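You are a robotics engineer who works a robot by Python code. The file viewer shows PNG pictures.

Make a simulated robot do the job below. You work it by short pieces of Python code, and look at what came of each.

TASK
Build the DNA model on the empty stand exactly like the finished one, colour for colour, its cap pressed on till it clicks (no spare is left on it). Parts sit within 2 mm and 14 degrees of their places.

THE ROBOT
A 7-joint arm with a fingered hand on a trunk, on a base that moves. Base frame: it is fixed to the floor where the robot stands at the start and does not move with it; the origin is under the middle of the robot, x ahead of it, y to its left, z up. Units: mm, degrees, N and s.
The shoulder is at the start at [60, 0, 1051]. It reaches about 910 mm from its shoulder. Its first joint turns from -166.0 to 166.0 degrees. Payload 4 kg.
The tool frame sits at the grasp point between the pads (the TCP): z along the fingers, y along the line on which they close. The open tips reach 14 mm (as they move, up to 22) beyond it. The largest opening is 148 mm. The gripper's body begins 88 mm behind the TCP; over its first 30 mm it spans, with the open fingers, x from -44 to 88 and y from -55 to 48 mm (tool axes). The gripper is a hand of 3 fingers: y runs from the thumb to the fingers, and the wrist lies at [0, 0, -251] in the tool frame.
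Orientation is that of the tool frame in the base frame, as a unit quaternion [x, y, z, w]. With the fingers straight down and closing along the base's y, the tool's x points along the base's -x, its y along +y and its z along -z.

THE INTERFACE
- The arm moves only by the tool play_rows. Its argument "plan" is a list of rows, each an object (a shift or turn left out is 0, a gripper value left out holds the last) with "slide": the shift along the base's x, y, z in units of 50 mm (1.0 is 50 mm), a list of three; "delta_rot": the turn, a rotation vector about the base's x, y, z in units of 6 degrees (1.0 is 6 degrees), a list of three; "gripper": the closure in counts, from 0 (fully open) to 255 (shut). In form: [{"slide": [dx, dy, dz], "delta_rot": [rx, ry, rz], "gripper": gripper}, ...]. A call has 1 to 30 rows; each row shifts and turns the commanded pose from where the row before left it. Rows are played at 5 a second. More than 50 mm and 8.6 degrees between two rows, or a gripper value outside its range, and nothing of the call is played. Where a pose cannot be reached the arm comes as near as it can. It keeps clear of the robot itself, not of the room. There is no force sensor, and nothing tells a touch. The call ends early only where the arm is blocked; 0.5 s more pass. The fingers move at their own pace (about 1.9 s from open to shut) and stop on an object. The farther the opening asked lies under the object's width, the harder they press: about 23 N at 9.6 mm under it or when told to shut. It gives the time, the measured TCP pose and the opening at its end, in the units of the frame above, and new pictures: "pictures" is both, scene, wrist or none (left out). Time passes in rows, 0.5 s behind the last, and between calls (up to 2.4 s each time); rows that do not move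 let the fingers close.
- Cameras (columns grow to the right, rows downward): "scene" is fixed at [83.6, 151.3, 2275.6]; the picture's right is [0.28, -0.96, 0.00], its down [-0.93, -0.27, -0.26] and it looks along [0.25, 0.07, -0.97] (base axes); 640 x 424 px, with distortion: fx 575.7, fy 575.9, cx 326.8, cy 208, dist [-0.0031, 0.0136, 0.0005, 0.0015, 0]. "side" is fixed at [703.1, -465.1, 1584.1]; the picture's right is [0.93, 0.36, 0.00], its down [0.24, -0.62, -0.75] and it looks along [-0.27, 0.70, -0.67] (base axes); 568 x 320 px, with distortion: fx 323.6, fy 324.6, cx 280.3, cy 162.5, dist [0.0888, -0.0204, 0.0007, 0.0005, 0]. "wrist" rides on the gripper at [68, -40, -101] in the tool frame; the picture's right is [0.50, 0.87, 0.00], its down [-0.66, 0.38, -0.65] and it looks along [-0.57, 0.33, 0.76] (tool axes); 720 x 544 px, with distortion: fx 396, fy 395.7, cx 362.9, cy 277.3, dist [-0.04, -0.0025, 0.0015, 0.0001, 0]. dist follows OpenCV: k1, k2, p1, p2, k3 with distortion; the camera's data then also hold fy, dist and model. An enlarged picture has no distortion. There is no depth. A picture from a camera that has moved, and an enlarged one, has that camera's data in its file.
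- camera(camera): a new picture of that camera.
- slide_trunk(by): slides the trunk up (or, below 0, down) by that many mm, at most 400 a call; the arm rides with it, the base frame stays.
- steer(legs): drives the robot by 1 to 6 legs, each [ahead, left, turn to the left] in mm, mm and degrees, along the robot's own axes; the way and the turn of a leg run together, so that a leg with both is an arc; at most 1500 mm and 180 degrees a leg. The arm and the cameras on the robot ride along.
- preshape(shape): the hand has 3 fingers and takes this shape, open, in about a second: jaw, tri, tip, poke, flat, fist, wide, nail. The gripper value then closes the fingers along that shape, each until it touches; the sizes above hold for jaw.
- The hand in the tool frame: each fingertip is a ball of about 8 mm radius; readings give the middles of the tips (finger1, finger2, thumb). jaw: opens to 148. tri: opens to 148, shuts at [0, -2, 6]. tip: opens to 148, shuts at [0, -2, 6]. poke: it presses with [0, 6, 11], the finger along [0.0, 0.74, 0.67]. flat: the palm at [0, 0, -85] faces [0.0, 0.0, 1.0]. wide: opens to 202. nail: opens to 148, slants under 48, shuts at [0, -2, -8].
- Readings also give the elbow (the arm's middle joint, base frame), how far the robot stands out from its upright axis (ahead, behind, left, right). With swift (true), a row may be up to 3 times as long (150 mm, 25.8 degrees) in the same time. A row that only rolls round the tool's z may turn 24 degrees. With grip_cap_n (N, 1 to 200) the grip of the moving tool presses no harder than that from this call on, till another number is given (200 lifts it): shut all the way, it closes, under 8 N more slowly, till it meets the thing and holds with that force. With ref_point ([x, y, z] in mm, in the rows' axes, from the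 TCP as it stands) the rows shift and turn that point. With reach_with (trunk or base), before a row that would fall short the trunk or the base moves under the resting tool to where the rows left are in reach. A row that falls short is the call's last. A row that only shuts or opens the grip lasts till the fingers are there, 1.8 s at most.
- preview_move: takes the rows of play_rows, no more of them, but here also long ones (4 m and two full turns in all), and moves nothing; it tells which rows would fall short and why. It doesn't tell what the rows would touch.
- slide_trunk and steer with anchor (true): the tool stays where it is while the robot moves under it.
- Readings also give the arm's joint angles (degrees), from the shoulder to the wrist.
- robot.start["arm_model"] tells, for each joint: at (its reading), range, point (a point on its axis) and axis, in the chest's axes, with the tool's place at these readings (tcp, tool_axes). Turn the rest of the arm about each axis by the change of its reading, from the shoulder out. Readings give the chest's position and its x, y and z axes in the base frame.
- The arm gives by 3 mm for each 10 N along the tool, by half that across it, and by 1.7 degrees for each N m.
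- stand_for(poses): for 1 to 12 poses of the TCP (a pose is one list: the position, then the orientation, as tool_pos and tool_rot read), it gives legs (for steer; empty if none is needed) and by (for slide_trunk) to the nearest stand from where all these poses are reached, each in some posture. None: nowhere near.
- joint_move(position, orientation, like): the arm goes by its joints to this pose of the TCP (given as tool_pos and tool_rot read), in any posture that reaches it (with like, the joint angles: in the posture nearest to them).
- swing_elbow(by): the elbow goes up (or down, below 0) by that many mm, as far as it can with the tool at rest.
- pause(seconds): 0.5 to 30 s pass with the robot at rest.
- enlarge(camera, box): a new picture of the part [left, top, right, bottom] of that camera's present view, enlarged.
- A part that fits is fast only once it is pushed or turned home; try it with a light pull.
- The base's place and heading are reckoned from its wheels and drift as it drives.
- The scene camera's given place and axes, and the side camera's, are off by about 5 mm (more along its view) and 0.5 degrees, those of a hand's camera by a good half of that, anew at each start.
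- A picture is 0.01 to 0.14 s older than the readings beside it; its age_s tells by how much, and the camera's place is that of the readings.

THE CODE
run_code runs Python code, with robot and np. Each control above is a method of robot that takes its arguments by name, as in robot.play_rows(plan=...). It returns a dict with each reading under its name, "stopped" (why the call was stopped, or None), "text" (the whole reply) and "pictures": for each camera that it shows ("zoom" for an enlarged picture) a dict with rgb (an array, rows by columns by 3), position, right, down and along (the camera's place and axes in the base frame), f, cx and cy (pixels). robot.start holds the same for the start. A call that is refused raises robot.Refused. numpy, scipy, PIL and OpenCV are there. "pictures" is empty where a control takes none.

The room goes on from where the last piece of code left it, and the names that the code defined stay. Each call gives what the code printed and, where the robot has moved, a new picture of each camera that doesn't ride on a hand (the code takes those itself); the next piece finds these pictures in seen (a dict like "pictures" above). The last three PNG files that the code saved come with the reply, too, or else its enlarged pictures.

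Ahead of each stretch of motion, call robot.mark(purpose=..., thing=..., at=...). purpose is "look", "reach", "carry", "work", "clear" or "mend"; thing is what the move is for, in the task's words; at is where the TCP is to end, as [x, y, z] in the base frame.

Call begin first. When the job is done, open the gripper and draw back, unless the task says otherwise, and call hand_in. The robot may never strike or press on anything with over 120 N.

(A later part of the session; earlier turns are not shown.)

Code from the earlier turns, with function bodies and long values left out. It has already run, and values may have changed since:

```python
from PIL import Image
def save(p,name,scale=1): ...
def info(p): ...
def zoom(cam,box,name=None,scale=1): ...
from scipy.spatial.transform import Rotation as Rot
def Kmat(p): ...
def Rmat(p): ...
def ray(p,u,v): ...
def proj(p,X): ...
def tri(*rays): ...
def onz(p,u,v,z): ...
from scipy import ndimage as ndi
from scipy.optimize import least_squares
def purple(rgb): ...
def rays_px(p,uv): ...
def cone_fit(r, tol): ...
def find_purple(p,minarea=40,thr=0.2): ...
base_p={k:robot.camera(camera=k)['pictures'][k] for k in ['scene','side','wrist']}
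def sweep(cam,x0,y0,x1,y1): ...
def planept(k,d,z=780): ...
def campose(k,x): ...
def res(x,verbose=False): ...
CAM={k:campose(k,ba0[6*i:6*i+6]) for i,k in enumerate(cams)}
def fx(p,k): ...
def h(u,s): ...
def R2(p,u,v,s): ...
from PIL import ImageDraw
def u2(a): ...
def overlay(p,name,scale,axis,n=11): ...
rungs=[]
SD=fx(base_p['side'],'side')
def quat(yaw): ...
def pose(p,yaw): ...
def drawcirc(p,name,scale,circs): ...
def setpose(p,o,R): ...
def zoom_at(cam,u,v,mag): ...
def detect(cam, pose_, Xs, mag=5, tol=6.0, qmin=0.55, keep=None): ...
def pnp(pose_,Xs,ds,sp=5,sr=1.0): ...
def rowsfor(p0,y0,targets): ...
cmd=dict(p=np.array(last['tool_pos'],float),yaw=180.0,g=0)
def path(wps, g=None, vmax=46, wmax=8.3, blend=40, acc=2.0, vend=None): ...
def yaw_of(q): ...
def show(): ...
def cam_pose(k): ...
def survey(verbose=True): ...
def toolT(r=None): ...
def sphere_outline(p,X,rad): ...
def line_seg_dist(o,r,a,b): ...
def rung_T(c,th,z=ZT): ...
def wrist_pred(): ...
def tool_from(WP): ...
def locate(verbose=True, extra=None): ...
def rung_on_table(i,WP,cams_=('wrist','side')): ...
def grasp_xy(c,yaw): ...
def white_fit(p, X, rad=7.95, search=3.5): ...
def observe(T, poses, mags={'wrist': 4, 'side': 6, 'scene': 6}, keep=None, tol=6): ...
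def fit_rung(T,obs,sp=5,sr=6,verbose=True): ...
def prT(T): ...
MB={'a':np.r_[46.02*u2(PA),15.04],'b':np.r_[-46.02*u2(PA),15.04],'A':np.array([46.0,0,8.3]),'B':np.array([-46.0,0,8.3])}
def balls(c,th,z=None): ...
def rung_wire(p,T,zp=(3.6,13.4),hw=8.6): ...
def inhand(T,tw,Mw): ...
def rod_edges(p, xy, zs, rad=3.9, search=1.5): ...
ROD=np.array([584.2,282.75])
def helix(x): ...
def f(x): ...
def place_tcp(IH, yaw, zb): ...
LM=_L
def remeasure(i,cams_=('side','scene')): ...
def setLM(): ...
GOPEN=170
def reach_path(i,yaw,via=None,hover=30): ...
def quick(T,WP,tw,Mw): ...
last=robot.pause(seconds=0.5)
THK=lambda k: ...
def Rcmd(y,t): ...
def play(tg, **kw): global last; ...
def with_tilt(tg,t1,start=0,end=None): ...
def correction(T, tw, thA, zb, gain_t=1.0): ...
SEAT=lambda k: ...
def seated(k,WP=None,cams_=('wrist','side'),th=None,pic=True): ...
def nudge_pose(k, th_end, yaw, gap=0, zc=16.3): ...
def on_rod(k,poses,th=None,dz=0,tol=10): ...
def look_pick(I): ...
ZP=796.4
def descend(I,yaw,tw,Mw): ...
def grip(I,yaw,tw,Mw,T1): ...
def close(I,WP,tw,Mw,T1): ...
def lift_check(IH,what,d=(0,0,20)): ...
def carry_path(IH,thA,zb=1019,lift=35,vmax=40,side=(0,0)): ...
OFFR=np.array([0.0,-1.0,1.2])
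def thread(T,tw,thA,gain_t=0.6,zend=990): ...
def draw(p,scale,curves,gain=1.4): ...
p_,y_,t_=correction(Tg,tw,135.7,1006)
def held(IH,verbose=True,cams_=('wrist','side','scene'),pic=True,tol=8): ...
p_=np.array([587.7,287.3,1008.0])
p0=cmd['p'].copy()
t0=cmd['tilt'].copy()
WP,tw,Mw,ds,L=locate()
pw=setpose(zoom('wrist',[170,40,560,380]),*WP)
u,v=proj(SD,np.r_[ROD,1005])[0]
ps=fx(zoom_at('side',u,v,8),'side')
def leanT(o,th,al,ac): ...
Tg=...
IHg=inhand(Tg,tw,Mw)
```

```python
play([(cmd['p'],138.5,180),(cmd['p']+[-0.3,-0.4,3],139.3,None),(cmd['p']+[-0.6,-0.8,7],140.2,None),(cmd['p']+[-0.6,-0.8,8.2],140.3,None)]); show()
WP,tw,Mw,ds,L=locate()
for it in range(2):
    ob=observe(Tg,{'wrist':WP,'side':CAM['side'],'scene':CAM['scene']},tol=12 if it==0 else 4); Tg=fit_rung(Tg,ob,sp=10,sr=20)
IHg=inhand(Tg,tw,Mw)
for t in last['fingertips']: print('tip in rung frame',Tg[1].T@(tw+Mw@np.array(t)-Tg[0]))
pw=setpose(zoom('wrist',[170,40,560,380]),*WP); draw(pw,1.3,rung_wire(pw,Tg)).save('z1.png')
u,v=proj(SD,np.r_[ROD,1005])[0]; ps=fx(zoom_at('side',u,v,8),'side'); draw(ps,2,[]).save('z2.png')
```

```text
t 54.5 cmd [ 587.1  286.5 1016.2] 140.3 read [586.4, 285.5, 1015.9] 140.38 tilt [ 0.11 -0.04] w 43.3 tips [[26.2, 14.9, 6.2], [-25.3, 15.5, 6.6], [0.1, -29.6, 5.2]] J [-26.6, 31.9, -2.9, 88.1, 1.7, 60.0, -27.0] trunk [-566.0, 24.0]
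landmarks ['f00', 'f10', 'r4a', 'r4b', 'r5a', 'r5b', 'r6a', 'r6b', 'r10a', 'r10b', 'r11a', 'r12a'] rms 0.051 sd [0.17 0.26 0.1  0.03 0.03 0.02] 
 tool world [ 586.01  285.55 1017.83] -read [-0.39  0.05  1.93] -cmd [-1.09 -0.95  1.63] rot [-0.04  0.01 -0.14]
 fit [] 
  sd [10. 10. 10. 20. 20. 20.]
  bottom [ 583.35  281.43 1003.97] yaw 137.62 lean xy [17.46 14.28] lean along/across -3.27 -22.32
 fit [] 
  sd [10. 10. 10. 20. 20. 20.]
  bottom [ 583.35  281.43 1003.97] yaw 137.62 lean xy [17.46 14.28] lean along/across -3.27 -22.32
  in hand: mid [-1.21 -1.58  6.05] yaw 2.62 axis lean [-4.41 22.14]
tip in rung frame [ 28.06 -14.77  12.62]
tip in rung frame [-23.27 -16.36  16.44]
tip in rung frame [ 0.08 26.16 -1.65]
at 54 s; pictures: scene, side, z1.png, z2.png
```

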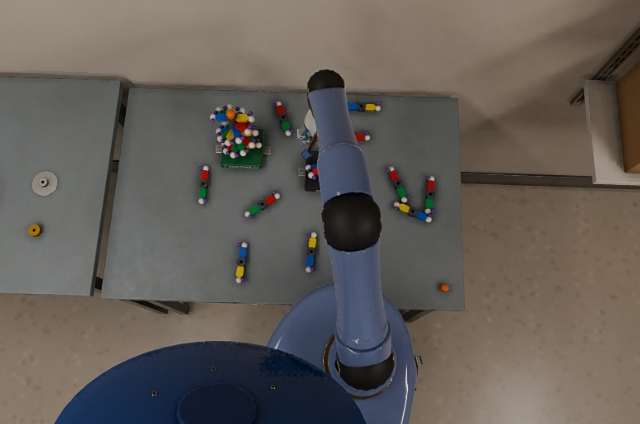

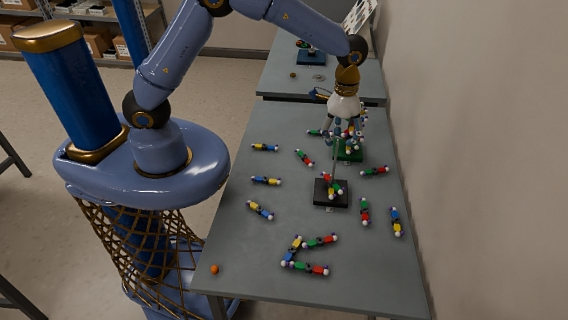

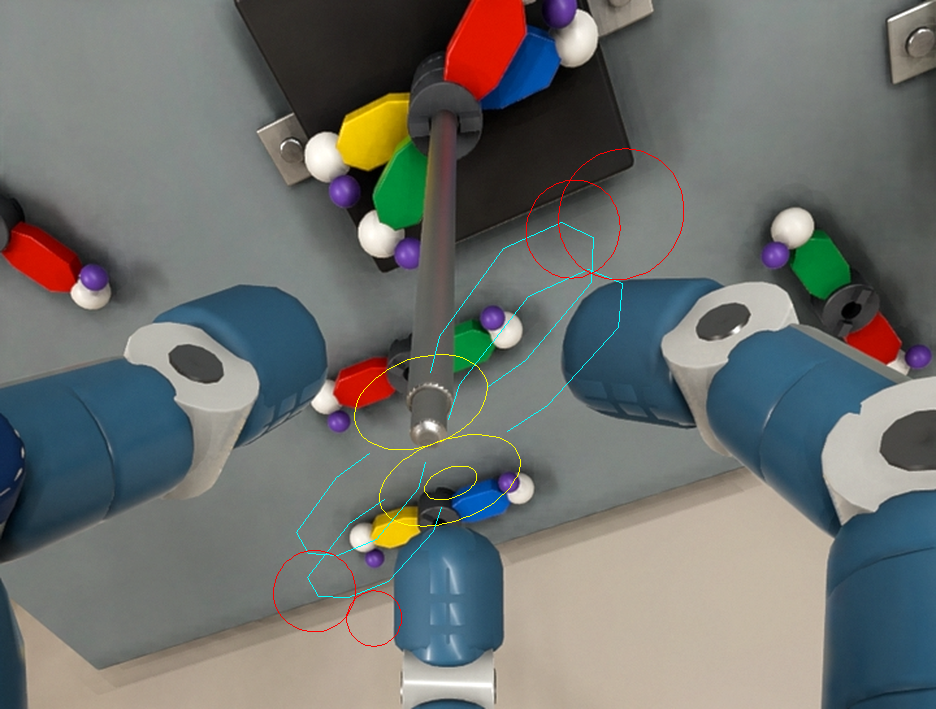

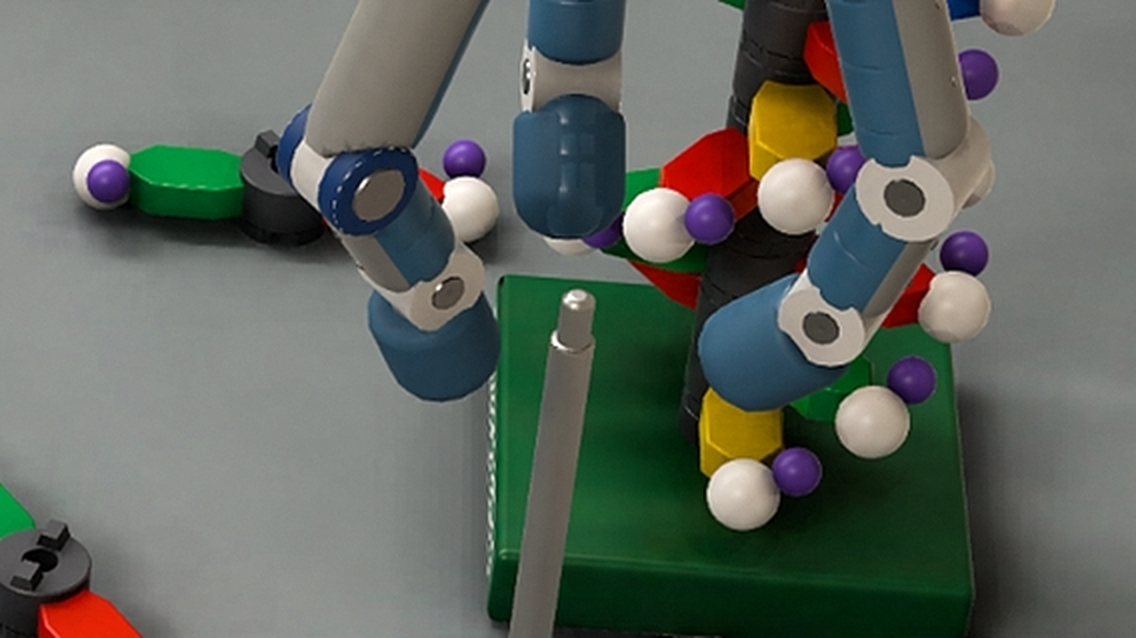

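```python
ALL=lambda WP: {'wrist':WP,'side':CAM['side'],'scene':CAM['scene']}
x=on_rod(1,ALL(WP),th=THK(1)-6,dz=2); on_rod(0,ALL(WP))
u,v=proj(SD,np.r_[ROD,830])[0]; ps=fx(zoom_at('side',u,v,7),'side'); draw(ps,2,rung_wire(ps,rung_T(ROD,THK(1),SEAT(1)))[-4:]).save('z2.png')
u,v=proj(setpose(base_p['wrist'],*WP),np.r_[ROD,1006])[0]; pw=setpose(zoom_at('wrist',u,v,8),*WP)
t=np.linspace(0,2*np.pi,60); cs=[(proj(pw,np.c_[ROD[0]+r_*np.cos(t),ROD[1]+r_*np.sin(t),np.full(60,z)]),(0,255,0)) for r_,z in ((4,1002.),(3.1,1003.),(3.1,1010),(1.3,1012))]
draw(pw,1.5,cs).save('z1.png')
```

```text
level 2: angle off -0.51 (sd 0.08), height off 0.13 (sd 0.10), rest [ 0.15 -0.13  0.12  0.09] ['wra', 'wrA', 'wrb', 'wrB', 'sia', 'siA', 'sib', 'scb', 'scB'] max res 0.23
  level 1: angle off 0.20 (sd 0.12), height off -0.02 (sd 0.32), rest [ 0.09 -0.31 -0.06 -0.15] ['wra', 'wrA', 'wrb', 'wrB', 'sia', 'siA', 'scb', 'scB'] max res 0.09
at 54 s; pictures: z2.png, z1.png
```

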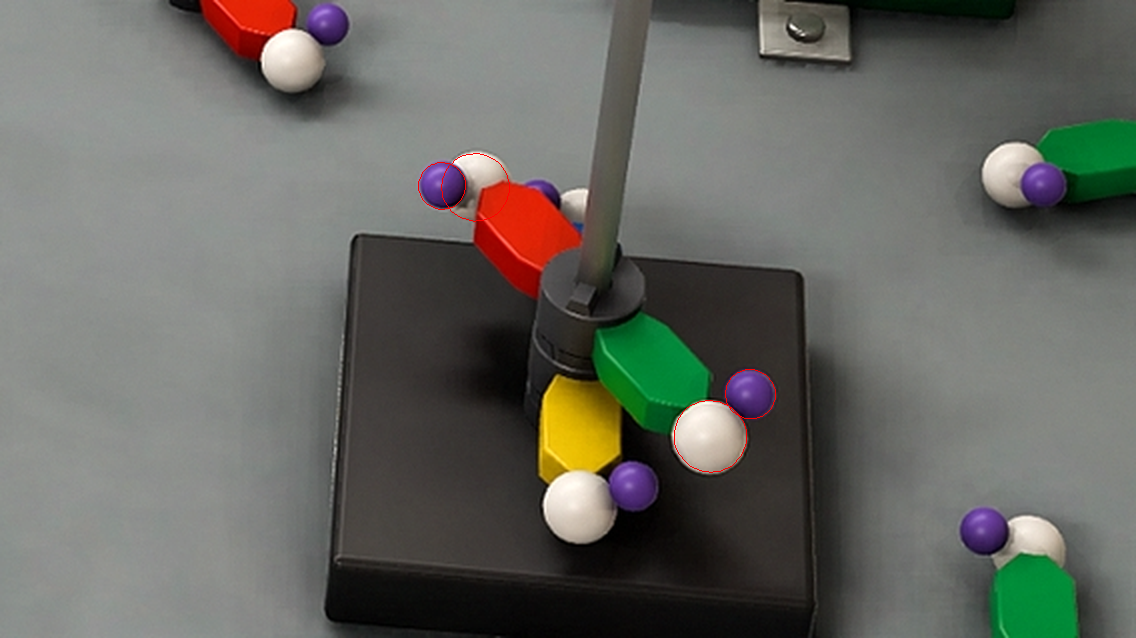

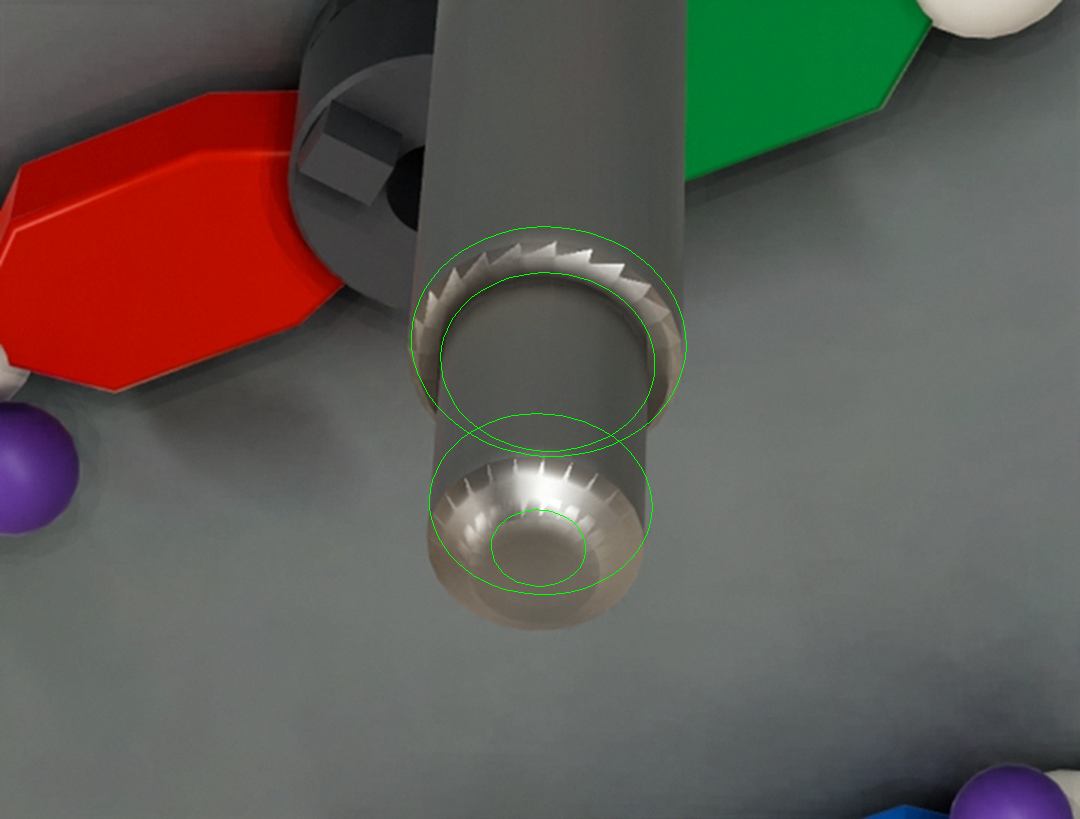

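```python
DY=3.3
I=6; yaw=rungs[I]['th']; OFF=np.array([-0.2,-1.2,1.0])
goal=np.r_[grasp_xy(rungs[I]['c'],yaw),ZP+27]-OFF; p0=cmd['p'].copy()
robot.mark(purpose='reach',thing='red-green rung for level 3',at=[float(goal[0]),float(goal[1]),ZP])
tg=path([(p0+np.r_[50*u2(-14),8],134),(np.r_[goal[:2],990],yaw+4),(goal,yaw)],blend=[20,45],g=GOPEN)
def cam_clear(tg):
    m=1e9
    for q in tg:
        if q[0][2]+80<1014:
            for r_ in (50,65,80,95): m=min(m,np.linalg.norm(q[0][:2]+r_*u2(q[1]+30.5)-ROD))
    return round(m)
print(len(tg),'camera to rod',cam_clear(tg),robot.preview_move(plan=rowsfor(cmd['p'],cmd['yaw'],[(q[0],q[1]) for q in tg]+[(goal-[0,0,28],yaw)]))['text'][:40])
play(tg); show()
WP,tw,Mw,T1,IH=look_pick(I)
```

```text
10 camera to rod 61 every row is in reach
fingertips at the 
t 56.9 cmd [705.77 246.77 822.4 ] 103.44 read [707.2, 247.5, 822.9] 103.65 tilt [-0.02  0.16] w 49.4 tips [[29.2, 15.8, 5.9], [-28.5, 17.8, 5.4], [0.1, -33.2, 5.3]] J [-20.4, 66.5, -8.2, 59.6, 9.4, 54.5, -2.0] trunk [-566.0, 24.0]
landmarks ['r5b', 'r6a', 'r6b'] rms 0.021 sd [0.19 0.27 0.33 0.12 0.08 0.04] 
 tool world [706.21 246.59 822.8 ] -read [-0.99 -0.91 -0.1 ] -cmd [ 0.45 -0.18  0.4 ] rot [ 0.05  0.07 -0.1 ]
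 fit [('wrist', 'a', np.float64(0.89), 0.03), ('wrist', 'A', np.float64(0.62), 0.01), ('wrist', 'b', np.float64(0.99), 0.04), ('wrist', 'B', np.float64(0.57), 0.05), ('side', 'a', np.float64(1.0), 0.09), ('side', 'A', np.float64(0.45), 0.23), ('side', 'b', np.float64(0.93), 0.1), ('side', 'B', np.float64(0.91), 0.03)] 
  sd [0.11 0.07 0.09 0.23 0.47 0.05]
  bottom [702.46 244.81 781.08] yaw 103.48 lean xy [-0.36 -0.14] lean along/across -0.06 0.38
  in hand: mid [-1.   -4.1  33.21] yaw 0.07 axis lean [ 0.17 -0.42]
  moved by [ 0.11  0.   -0.12] n 8
at 57 s; pictures: scene, side, z1.png
```

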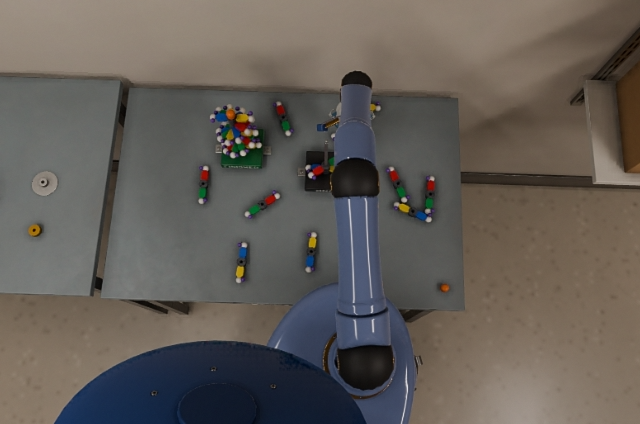

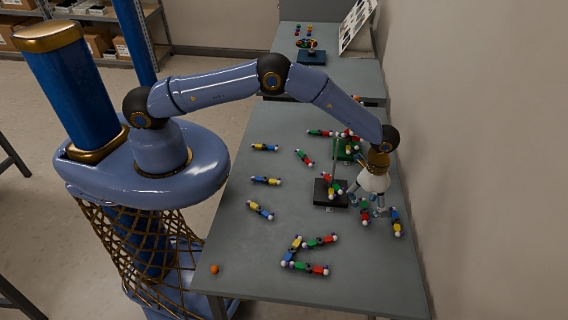

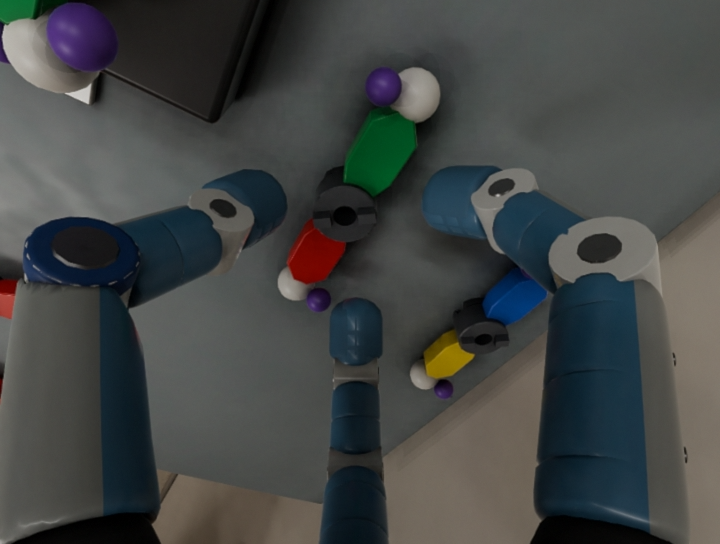

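```python
DX=-0.3
WP,tw,Mw,T2,IH=grip(I,yaw,tw,Mw,T1)
```

```text
t 58.0 cmd [705.19 245.46 795.76] 103.37 read [705.9, 245.6, 795.8] 103.81 tilt [-0.02  0.16] w 49.4 tips [[29.2, 15.8, 5.9], [-28.5, 17.8, 5.4], [0.1, -33.2, 5.3]] J [-20.0, 69.3, -7.9, 58.9, 9.5, 52.3, -2.2] trunk [-566.0, 24.0]
landmarks ['r5b', 'r6a', 'r6b'] rms 0.017 sd [0.14 0.2  0.33 0.11 0.08 0.04] 
 tool world [705.68 244.23 796.75] -read [-0.22 -1.37  0.95] -cmd [ 0.49 -1.23  0.99] rot [-0.   -0.05 -0.24]
  in hand: mid [ 1.29 -3.06  7.16] yaw 0.09 axis lean [ 0.09 -0.32]
t 59.8 cmd [705.19 245.46 795.76] 103.37 read [705.8, 245.6, 795.9] 103.81 tilt [-0.02  0.16] w 25.2 tips [[15.0, 10.1, 5.5], [-13.9, 10.4, 5.8], [-0.4, -22.6, 6.2]] J [-20.0, 69.2, -7.9, 58.9, 9.5, 52.3, -2.2] trunk [-566.0, 24.0]
  n 4  bottom [700.88 244.54 781.2 ] yaw 102.54 lean xy [-2.46 -0.5 ] lean along/across 0.04 2.51
  in hand: mid [ 1.43 -4.97  7.06] yaw 1.03 axis lean [ 0.24 -2.45]
at 60 s; pictures: scene, side, z1.png
```

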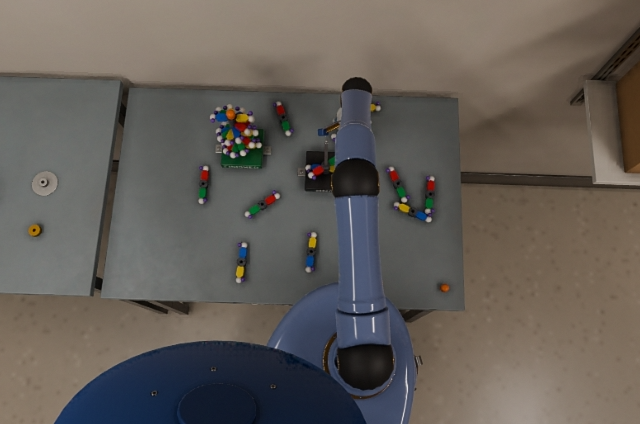

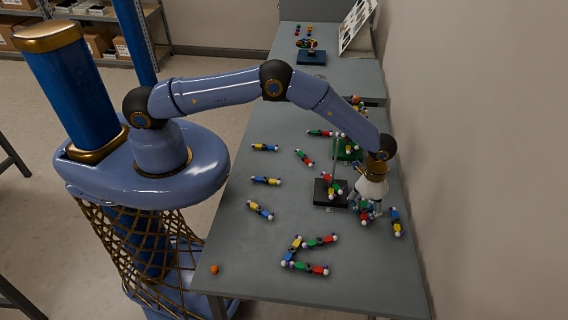

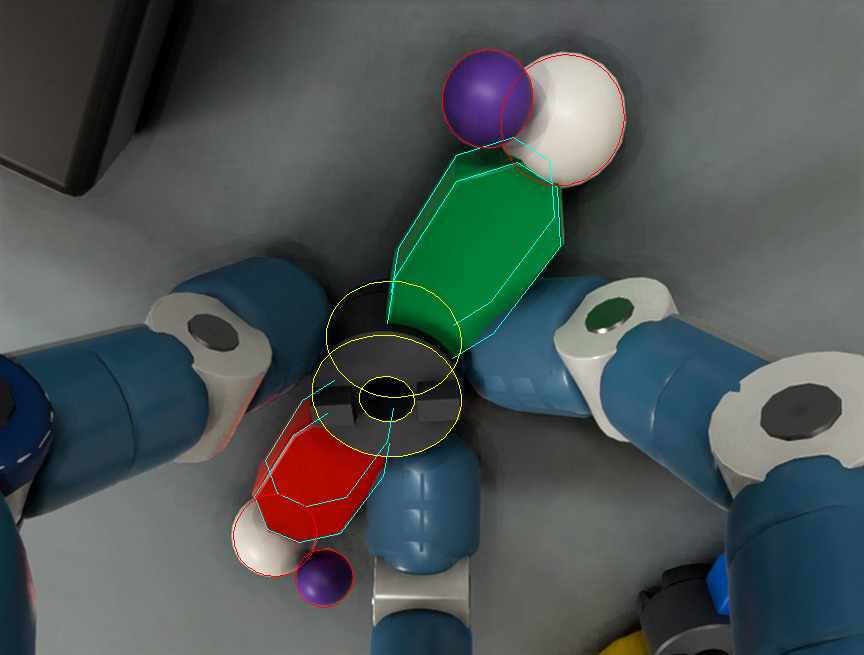

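```python
def carry_goal(IH,thA,zb=1019.5):
    Rt=Rot.from_euler('z',thA,degrees=True).as_matrix()@IH[1].T
    t=np.degrees(np.cross([0,0,-1.],Rt[:,2]))[:2]
    R0=Rot.from_rotvec(np.radians(np.r_[-t,0])).as_matrix()@Rt
    yaw=(np.degrees(np.arctan2(R0[1,0],R0[0,0]))+55)%360-55
    return np.r_[ROD,zb]-Rt@IH[0]-OFFR,yaw,t
def over_tip(tg): return round(min([q[0][2]-15-1013.3 for q in tg if np.linalg.norm(q[0][:2]-ROD)<72]),1)
OFFR=np.array([-0.2,-0.9,1.4])
K=2; THA=THK(K)+180    # model x of this rung is green
goal,yaw,t=carry_goal(IH,THA); p0=cmd['p'].copy()
tg=with_tilt(path([(p0+[0,0,130],cmd['yaw']),(np.r_[p0[:2],goal[2]+12],cmd['yaw']+28),(goal,yaw)],blend=[20,45],vmax=40,wmax=8.2),t,start=3)
print(len(tg),yaw,t,'over tip',over_tip(tg),'camera',cam_clear(tg))
robot.mark(purpose='carry',thing='red-green rung to level 3 on the rod',at=[float(goal[0]),float(goal[1]),936.])
play(tg); show()
WP,tw,Mw,T,IH=held(IH)
```

```text
15 177.32347178133008 [-2.43  0.35] over tip 5.1 camera 63
t 63.3 cmd [ 586.1   288.85 1033.43] 177.32 read [587.1, 289.8, 1033.1] 177.58 tilt [-0.74 -2.28] w 25.1 tips [[13.5, 9.6, 5.2], [-12.9, 10.3, 5.3], [-0.4, -22.6, 6.2]] J [-22.1, 32.2, 5.3, 84.5, -5.1, 65.3, -58.7] trunk [-566.0, 24.0]
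landmarks ['f00', 'f41', 'f21', 'f31', 'f90', 'f80', 'r1a', 'r4a', 'r10a'] rms 0.041 sd [0.14 0.36 0.1  0.05 0.02 0.02] 
 tool world [ 585.37  288.26 1034.73] -read [-1.73 -1.54  1.63] -cmd [-0.73 -0.58  1.3 ] rot [-0.15 -0.08 -0.11]
 fit [('wrist', 'a', np.float64(0.89), 0.05), ('wrist', 'A', np.float64(0.62), 0.05), ('wrist', 'b', np.float64(0.81), 0.01), ('wrist', 'B', np.float64(0.46), 0.06), ('side', 'a', np.float64(0.72), 0.11), ('side', 'A', np.float64(0.72), 0.06), ('side', 'B', np.float64(0.85), 0.25), ('scene', 'A', np.float64(0.59), 0.73)] 
  sd [0.07 0.13 0.1  0.51 0.11 0.06]
  bottom [ 583.49  283.13 1019.49] yaw 176.22 lean xy [ 0.38 -0.18] lean along/across -0.39 0.15
  in hand: mid [ 1.53 -4.94  6.98] yaw 1.26 axis lean [ 0.16 -2.61]
  hole off rod: bottom [-0.71  0.38] top [-0.6   0.33]
at 63 s; pictures: scene, side, z1.png, z2.png
```

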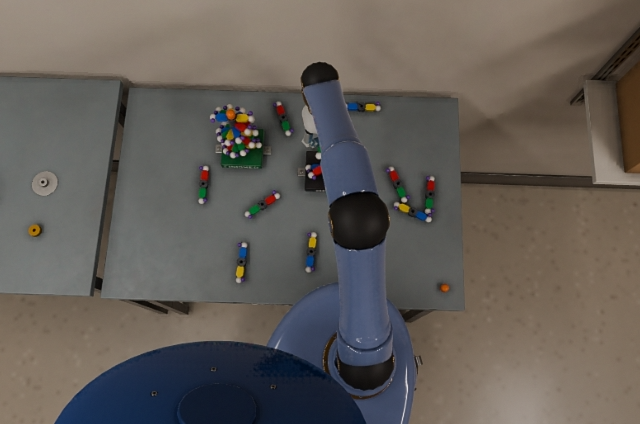

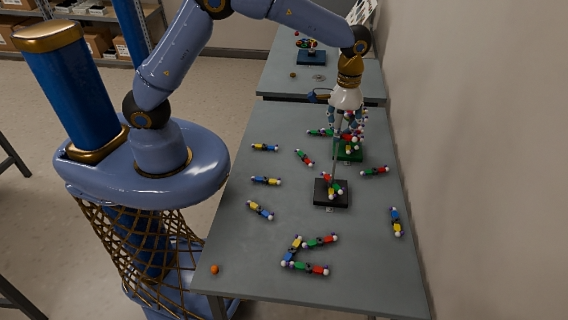

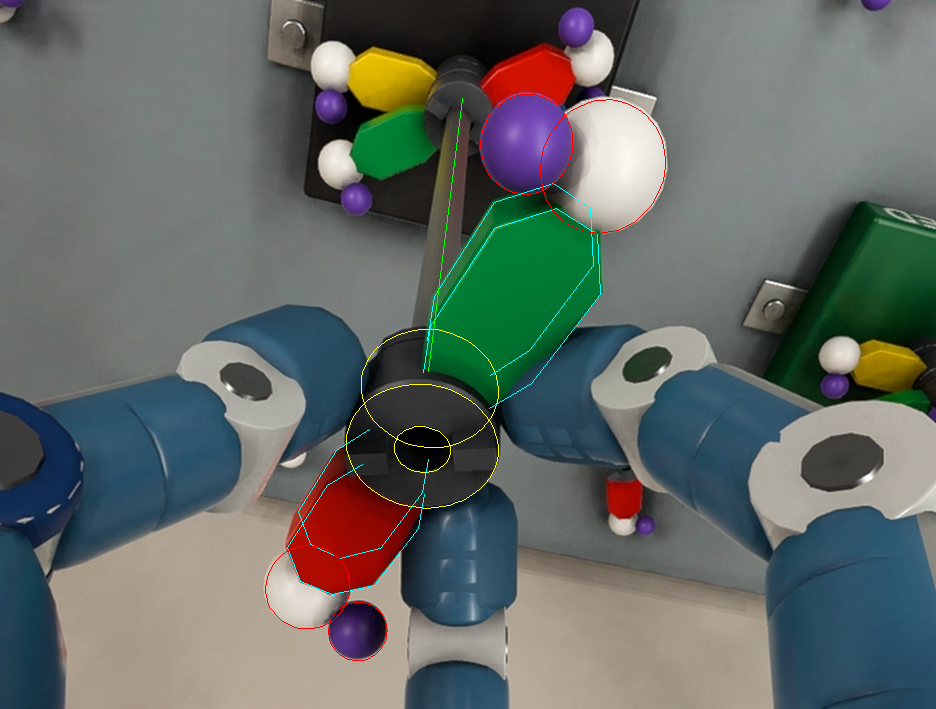

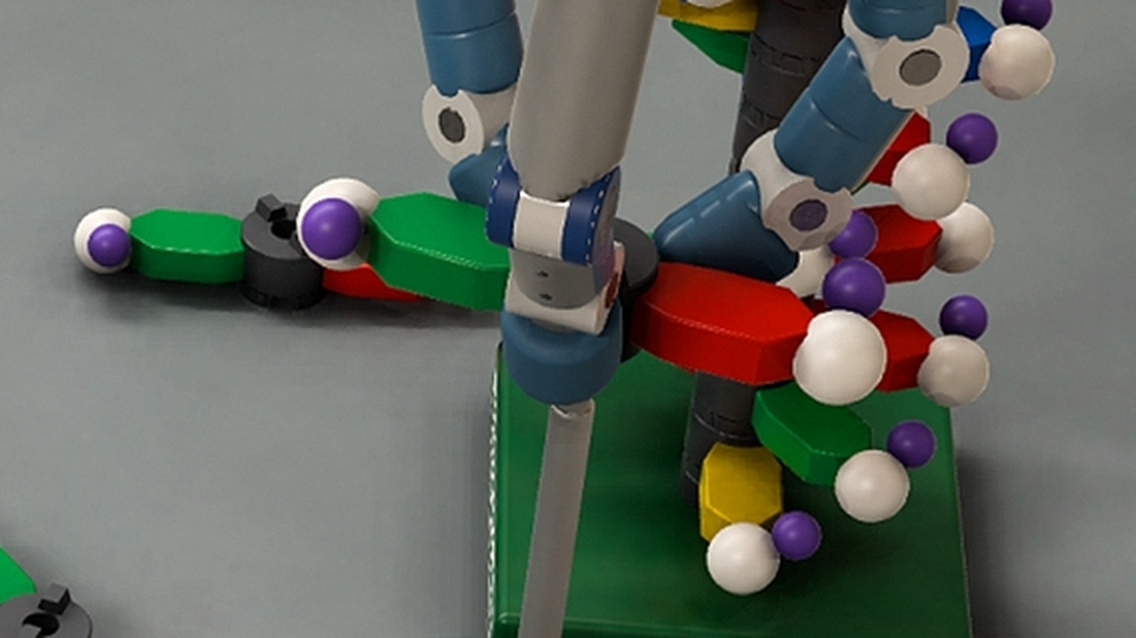

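```python
placed={}
def add_placed(k,x):
    placed[k]=x
    for kk,X in balls(ROD,THK(k)+x[0],SEAT(k)+x[1]+15.04).items(): LM[f'p{k}{kk}']=X
def rod_rays(WP,zlo,zhi,T):
    bp=setpose(base_p['wrist'],*WP); uv=proj(bp,[np.r_[ROD,zlo],np.r_[ROD,zhi]])
    p=setpose(zoom_at('wrist',*uv.mean(0),min(4,544/(abs(uv[1,1]-uv[0,1])+20))),*WP)
    im=ndi.gaussian_filter(p['rgb'].astype(float),(0.7,0.7,0)); H,W=im.shape[:2]
    d=np.r_[ROD,0]-WP[0]; n=np.array([-d[1],d[0],0]); n/=np.linalg.norm(n); out=[]
    for z in np.linspace(zlo,zhi,16):
        for sg in (-1,1):
            t=np.arange(sg*4-1.0,sg*4+1.0,0.03); prof=0; ok=True
            for dz in np.linspace(-1.5,1.5,7):
                q=proj(p,np.r_[ROD,z+dz]+np.outer(t,n))
                if q.min()<1 or q[:,0].max()>W-2 or q[:,1].max()>H-2: ok=False;break
                prof=prof+np.stack([ndi.map_coordinates(im[...,k],[q[:,1],q[:,0]],order=1) for k in range(3)],1)/7
            if not ok: continue
            g=np.linalg.norm(np.gradient(prof,axis=0),axis=1); j=np.argmax(g)
            if g[j]<0.7 or j<4 or j>len(t)-5 or g[j]<2.5*np.median(g): continue
            w=g**4*np.exp(-0.5*((t-t[j])/0.25)**2); X=np.r_[ROD,z]+n*(t*w).sum()/w.sum()
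            c=WP[1]@(X-WP[0]); out.append((c/np.linalg.norm(c),sg,z))
    return out
def rod_res(ps,rr):
    o,R=ps; out=[]
    for c,sg,z in rr:
        r=R.T@c; m=np.array([-r[1],r[0]]); m/=np.linalg.norm(m); out.append((o[:2]-ROD)@m-sg*4.0)
    return np.array(out)
def held(IH,cams_=('wrist','side','scene'),pic=True,tol=8,verbose=True):
    pr=wrist_pred(); L=dict(LM); ds=detect('wrist',pr,L,tol=5); WP,rms,sd=pnp(pr,L,ds,sp=0.8,sr=0.15)
    tw,Mw=tool_from(WP); Tp=(tw+Mw@IH[0],Mw@IH[1]); poses={c:(WP if c=='wrist' else CAM[c]) for c in cams_}
    ob=observe(Tp,poses,tol=tol)
    if sum(o_[0]=='wrist' for o_ in ob)<4:
        ob=observe(Tp,poses,tol=14); Tp=fit_rung(Tp,ob,verbose=False,sr=15); ob=observe(Tp,poses,tol=5)
    ztop=max([SEAT(k)+25 for k in placed]+[825]); zhi=min(Tp[0][2]-14,1000); zlo=max(ztop,zhi-90)
    rr=rod_rays(WP,zlo,zhi,Tp) if zhi-zlo>8 else []
    def P(x):
        return (WP[0]+x[:3],WP[1]@Rot.from_rotvec(np.radians(x[3:6])).as_matrix().T),(Tp[0]+x[6:9],Rot.from_rotvec(np.radians(x[9:])).as_matrix()@Tp[1])
    def f(x,raw=False):
        W_,(o,M)=P(x); r=[]; rep=[]
        for k,d in ds.items():
            v=W_[1]@(L[k]-W_[0]); D=np.linalg.norm(v); r+=list((v/D-d['c'])*D/(0.2 if k[0]=='p' else 0.11))
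        for cam,ps,k,d in ob:
            ps=W_ if cam=='wrist' else ps
            v=ps[1]@(o+M@MB[k]-ps[0]); D=np.linalg.norm(v); e=(v/D-d['c'])*D
            r+=list(e/({'wrist':0.06,'side':0.11,'scene':0.13}[cam]*(1 if k in 'ab' else 1.3)/min(1,d['q']+0.2)**2)); rep.append('%s%s %.2f'%(cam[:2],k,np.linalg.norm(e)))
        e=rod_res(W_,rr)
        if raw: return rep,e
        return np.r_[r,e/0.12,x[:3]/1.0,x[3:6]/0.2,x[6:9]/5,x[9:]/6]
    s=least_squares(f,np.zeros(12),loss='cauchy',f_scale=1.5); sd=np.sqrt(np.diag(np.linalg.inv(s.jac.T@s.jac)))
    WP2,T=P(s.x); tw,Mw=tool_from(WP2); rep,e=f(s.x,True)
    if verbose: print('  landmarks',len(ds),'cam shift',s.x[:3],'rod edges',len(e),'med %.2f'%(np.median(np.abs(e)) if len(e) else 0),rep,'\n  sd',sd[6:],'tool',tw,'-cmd',tw-cmd['p'])
    prT(T); IH=inhand(T,tw,Mw)
    e=lambda z: (T[0]+T[1][:,2]*z)[:2]-ROD
    print('  hole off rod: bottom',e(0),'at 3.5',e(3.5),'top',e(17))
    if pic:
        pw=setpose(zoom('wrist',[170,40,560,380]),*WP2); a=draw(pw,1.0,rung_wire(pw,T))
        u,v=proj(SD,T[0])[0]; ps=fx(zoom_at('side',u,v,8),'side'); b=draw(ps,1.3,[])
        im=Image.new('RGB',(a.width+b.width,a.height)); im.paste(a,(0,0)); im.paste(b,(a.width,0)); im.save('z1.png')
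    return WP2,tw,Mw,T,IH
add_placed(0,np.array([0.1,0.0])); add_placed(1,np.array([-0.5,0.1]))
WP,tw,Mw,T,IH=held(IH,pic=False)
def to_pin(T,tw,thA,zb=1005.2,gain_t=0.6):
    p_,y_,t_=correction(T,tw,thA,zb,gain_t); print('trim',p_-cmd['p'],round(y_-cmd['yaw'],2),t_-cmd['tilt']); d=p_-cmd['p']
    play([(cmd['p']+d*[a,a,b],y_,None,t_) for a,b in ((1,0.2),(1,0.52),(1,0.82),(1,1))]); show()
to_pin(T,tw,THA)
WP,tw,Mw,T,IH=held(IH)
```

```text
landmarks 12 cam shift [0.06 0.29 0.08] rod edges 24 med 0.03 ['wra 0.01', 'wrA 0.03', 'wrb 0.01', 'wrB 0.05', 'sia 0.07', 'siA 0.12', 'siB 0.19', 'scA 0.43'] 
  sd [0.09 0.16 0.11 0.55 0.12 0.06] tool [ 585.36  288.54 1034.72] -cmd [-0.74 -0.3   1.29]
  bottom [ 583.51  283.42 1019.37] yaw 176.20 lean xy [ 0.3  -0.21] lean along/across -0.31 0.19
  in hand: mid [ 1.51 -4.92  7.09] yaw 1.26 axis lean [ 0.24 -2.7 ]
  hole off rod: bottom [-0.69  0.67] at 3.5 [-0.67  0.66] top [-0.6   0.61]
trim [  0.62  -0.63 -14.17] 0.1 [-0.13 -0.18]
t 64.6 cmd [ 586.72  288.22 1019.26] 177.42 read [586.1, 289.3, 1017.6] 177.48 tilt [-0.28 -2.51] w 25.0 tips [[13.5, 9.6, 5.2], [-12.9, 10.3, 5.3], [-0.4, -22.6, 6.2]] J [-22.3, 32.9, 5.1, 86.1, -5.7, 62.5, -58.2] trunk [-566.0, 24.0]
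  landmarks 11 cam shift [0.14 0.34 0.16] rod edges 23 med 0.03 ['wra 0.01', 'wrA 0.01', 'wrb 0.02', 'wrB 0.06', 'sia 0.07', 'sib 0.14', 'siB 0.14', 'scA 0.02'] 
  sd [0.1  0.16 0.12 0.6  0.15 0.06] tool [ 585.83  287.96 1019.53] -cmd [-0.89 -0.26  0.27]
  bottom [ 584.05  282.77 1004.28] yaw 176.20 lean xy [-0.12 -0.06] lean along/across 0.12 0.07
  in hand: mid [ 1.56 -4.94  6.99] yaw 1.26 axis lean [ 0.19 -2.76]
  hole off rod: bottom [-0.15  0.02] at 3.5 [-0.16  0.02] top [-0.18  0.  ]
at 65 s; pictures: scene, side, z1.png
```

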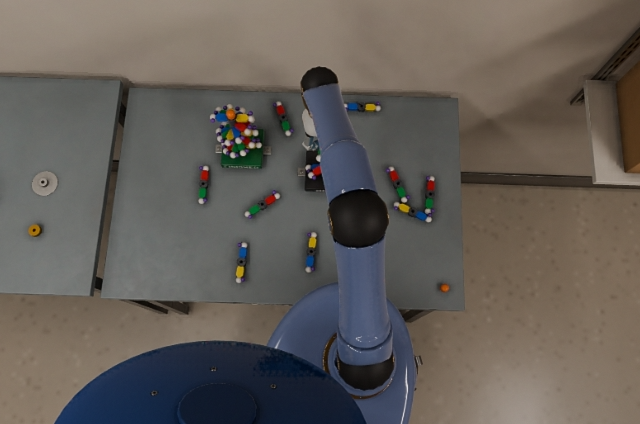

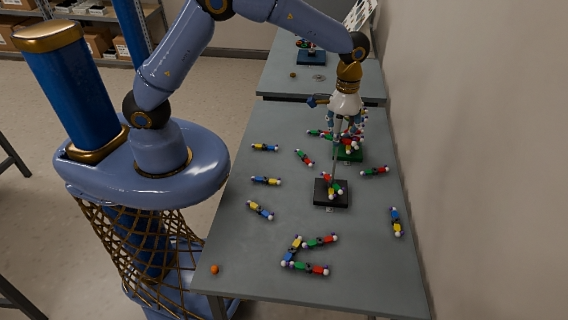

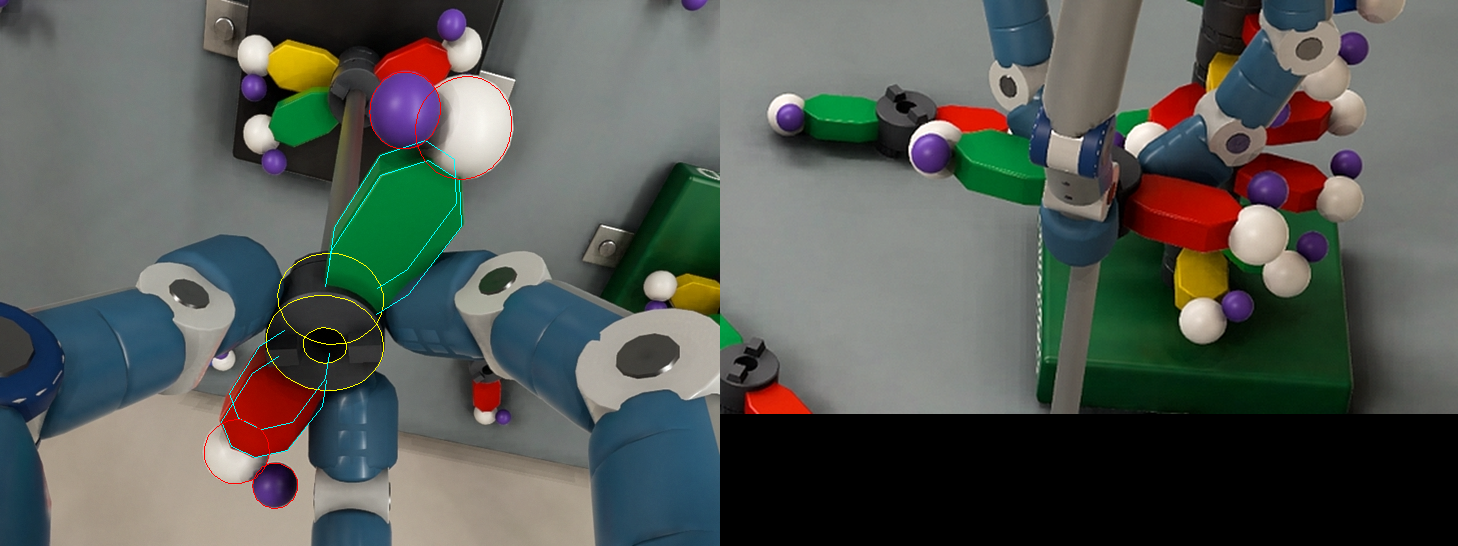

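```python
def step_down(T,dz,gain=0.8):
    e=(T[0]+T[1][:,2]*2)[:2]-ROD; d=np.r_[-gain*e,0]; n=max(2,int(np.ceil(dz/2.5)))
    play([(cmd['p']+d+[0,0,-dz*(i+1)/n],cmd['yaw'],None) for i in range(n)]); show()
step_down(T,5.5)
WP,tw,Mw,T,IH=held(IH)
```

```text
t 65.4 cmd [ 586.85  288.2  1013.76] 177.42 read [585.8, 289.0, 1014.5] 177.48 tilt [-0.28 -2.51] w 25.0 tips [[13.5, 9.6, 5.2], [-12.9, 10.3, 5.3], [-0.4, -22.6, 6.2]] J [-22.3, 33.3, 5.1, 86.3, -5.7, 62.0, -58.1] trunk [-566.0, 24.0]
  landmarks 12 cam shift [0.05 0.15 0.07] rod edges 23 med 0.03 ['wra 0.00', 'wrA 0.02', 'wrb 0.02', 'wrB 0.08', 'sia 0.08', 'siA 0.32', 'sib 0.26', 'siB 0.13', 'scA 0.14'] 
  sd [0.08 0.16 0.11 0.61 0.15 0.06] tool [ 585.96  288.59 1015.12] -cmd [-0.89  0.39  1.36]
  bottom [584.14 283.34 999.93] yaw 176.19 lean xy [-0.1   0.15] lean along/across 0.11 -0.15
  in hand: mid [ 1.59 -4.98  6.94] yaw 1.26 axis lean [ 0.21 -2.57]
  hole off rod: bottom [-0.06  0.59] at 3.5 [-0.07  0.6 ] top [-0.09  0.64]
at 65 s; pictures: scene, side, z1.png
```

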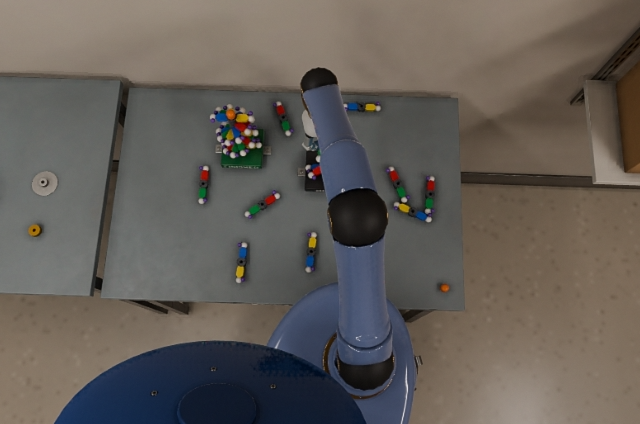

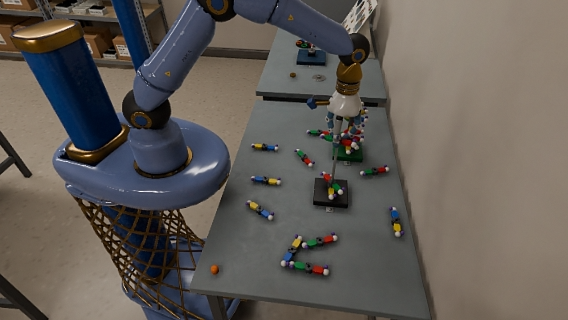

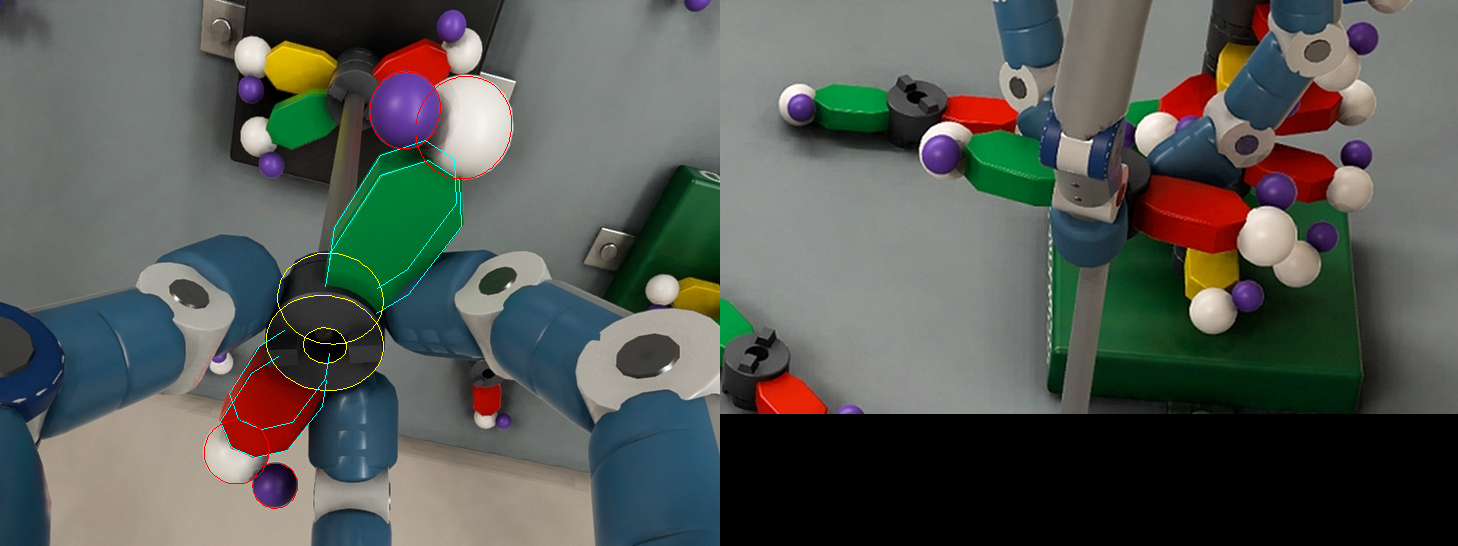

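```python
step_down(T,5.0)
WP,tw,Mw,T,IH=held(IH)
```

```text
t 66.0 cmd [ 586.9   287.72 1008.76] 177.42 read [586.8, 287.8, 1008.2] 177.48 tilt [-0.28 -2.51] w 25.1 tips [[13.5, 9.6, 5.2], [-12.9, 10.3, 5.3], [0.3, -22.1, 5.8]] J [-22.1, 33.6, 5.1, 86.7, -5.7, 61.2, -58.2] trunk [-566.0, 24.0]
  landmarks 13 cam shift [0.11 0.27 0.14] rod edges 24 med 0.03 ['wra 0.01', 'wrA 0.03', 'wrb 0.01', 'wrB 0.08', 'sia 0.06', 'siA 0.30', 'sib 0.22', 'siB 0.22', 'scA 0.18'] 
  sd [0.09 0.17 0.11 0.64 0.15 0.06] tool [ 586.5   287.46 1009.64] -cmd [-0.4  -0.26  0.88]
  bottom [584.46 282.59 994.44] yaw 176.31 lean xy [ 0.04 -0.1 ] lean along/across -0.05 0.09
  in hand: mid [ 1.8  -4.66  6.92] yaw 1.15 axis lean [ 0.04 -2.78]
  hole off rod: bottom [ 0.26 -0.16] at 3.5 [ 0.26 -0.17] top [ 0.27 -0.19]
at 66 s; pictures: scene, side, z1.png
```

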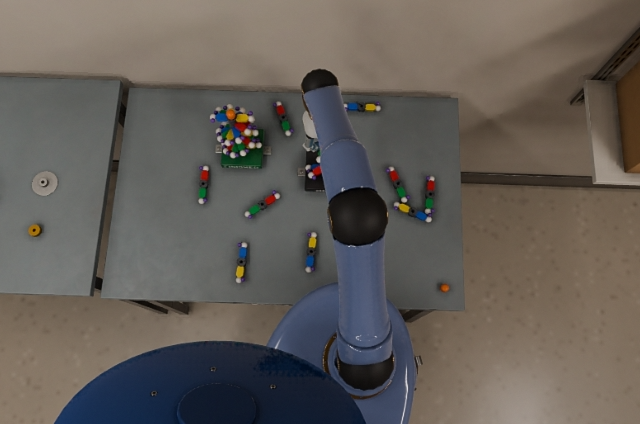

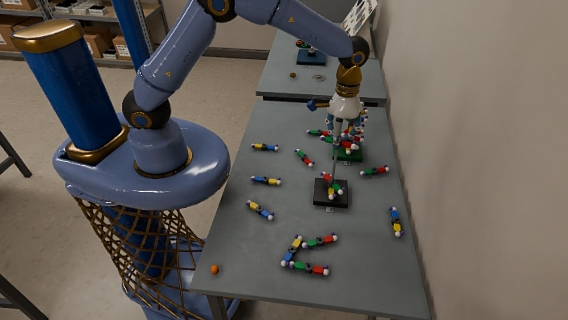

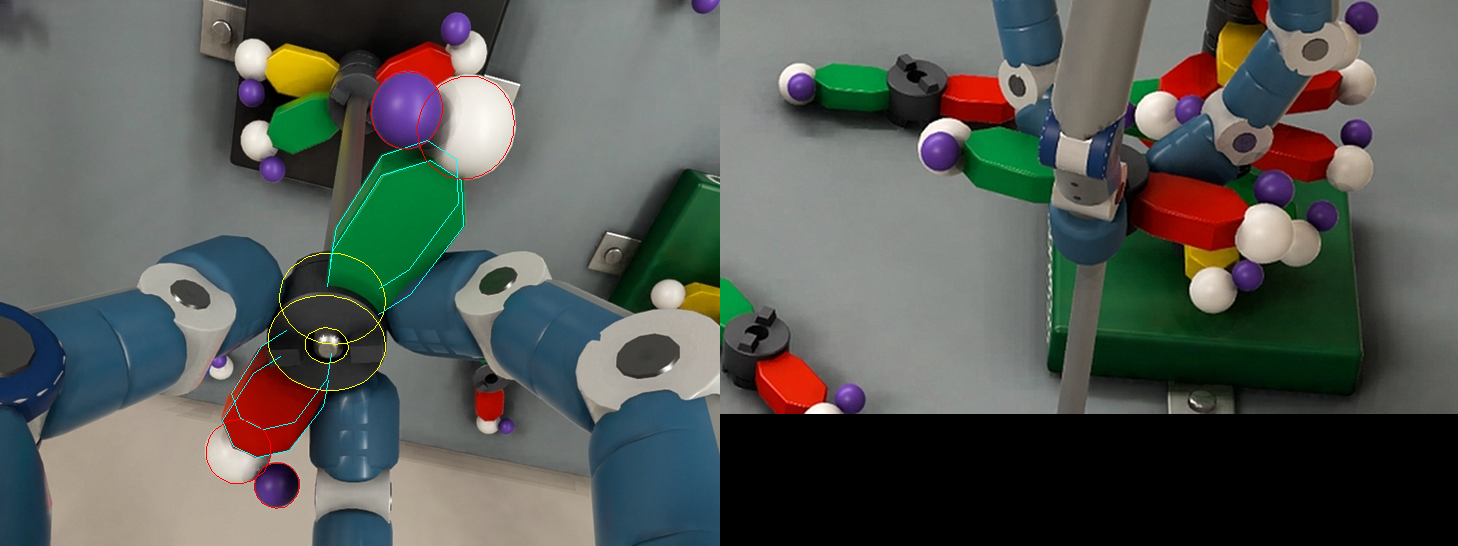

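```python
def slide_to(T,tw,zt):
    e=(T[0]+T[1][:,2]*8)[:2]-ROD
    play(path([(cmd['p']+np.r_[-0.5*e,zt-tw[2]],cmd['yaw'])],vmax=16,acc=1.0)); show()
slide_to(T,tw,934.0)
WP,tw,Mw,T,IH=held(IH)
```

```text
t 67.6 cmd [586.77 287.81 933.12] 177.42 read [587.1, 288.6, 932.8] 177.48 tilt [-0.28 -2.51] w 24.9 tips [[13.5, 9.6, 5.2], [-12.9, 10.3, 5.3], [0.3, -22.1, 5.8]] J [-23.5, 40.0, 3.2, 90.5, -5.5, 51.1, -58.0] trunk [-566.0, 24.0]
  landmarks 12 cam shift [0.03 0.16 0.07] rod edges 16 med 0.01 ['wra 0.03', 'wrA 0.03', 'wrb 0.04', 'wrB 0.05', 'sia 0.09', 'siA 0.12', 'sib 0.12', 'siB 0.22', 'scA 0.14'] 
  sd [0.09 0.2  0.11 0.75 0.16 0.06] tool [586.09 287.44 934.19] -cmd [-0.68 -0.38  1.07]
  bottom [584.05 282.56 918.89] yaw 175.77 lean xy [-0.16  0.19] lean along/across 0.17 -0.18
  in hand: mid [ 1.83 -4.6   7.03] yaw 1.68 axis lean [ 0.27 -2.55]
  hole off rod: bottom [-0.15 -0.19] at 3.5 [-0.16 -0.18] top [-0.2  -0.13]
at 68 s; pictures: scene, side, z1.png
```

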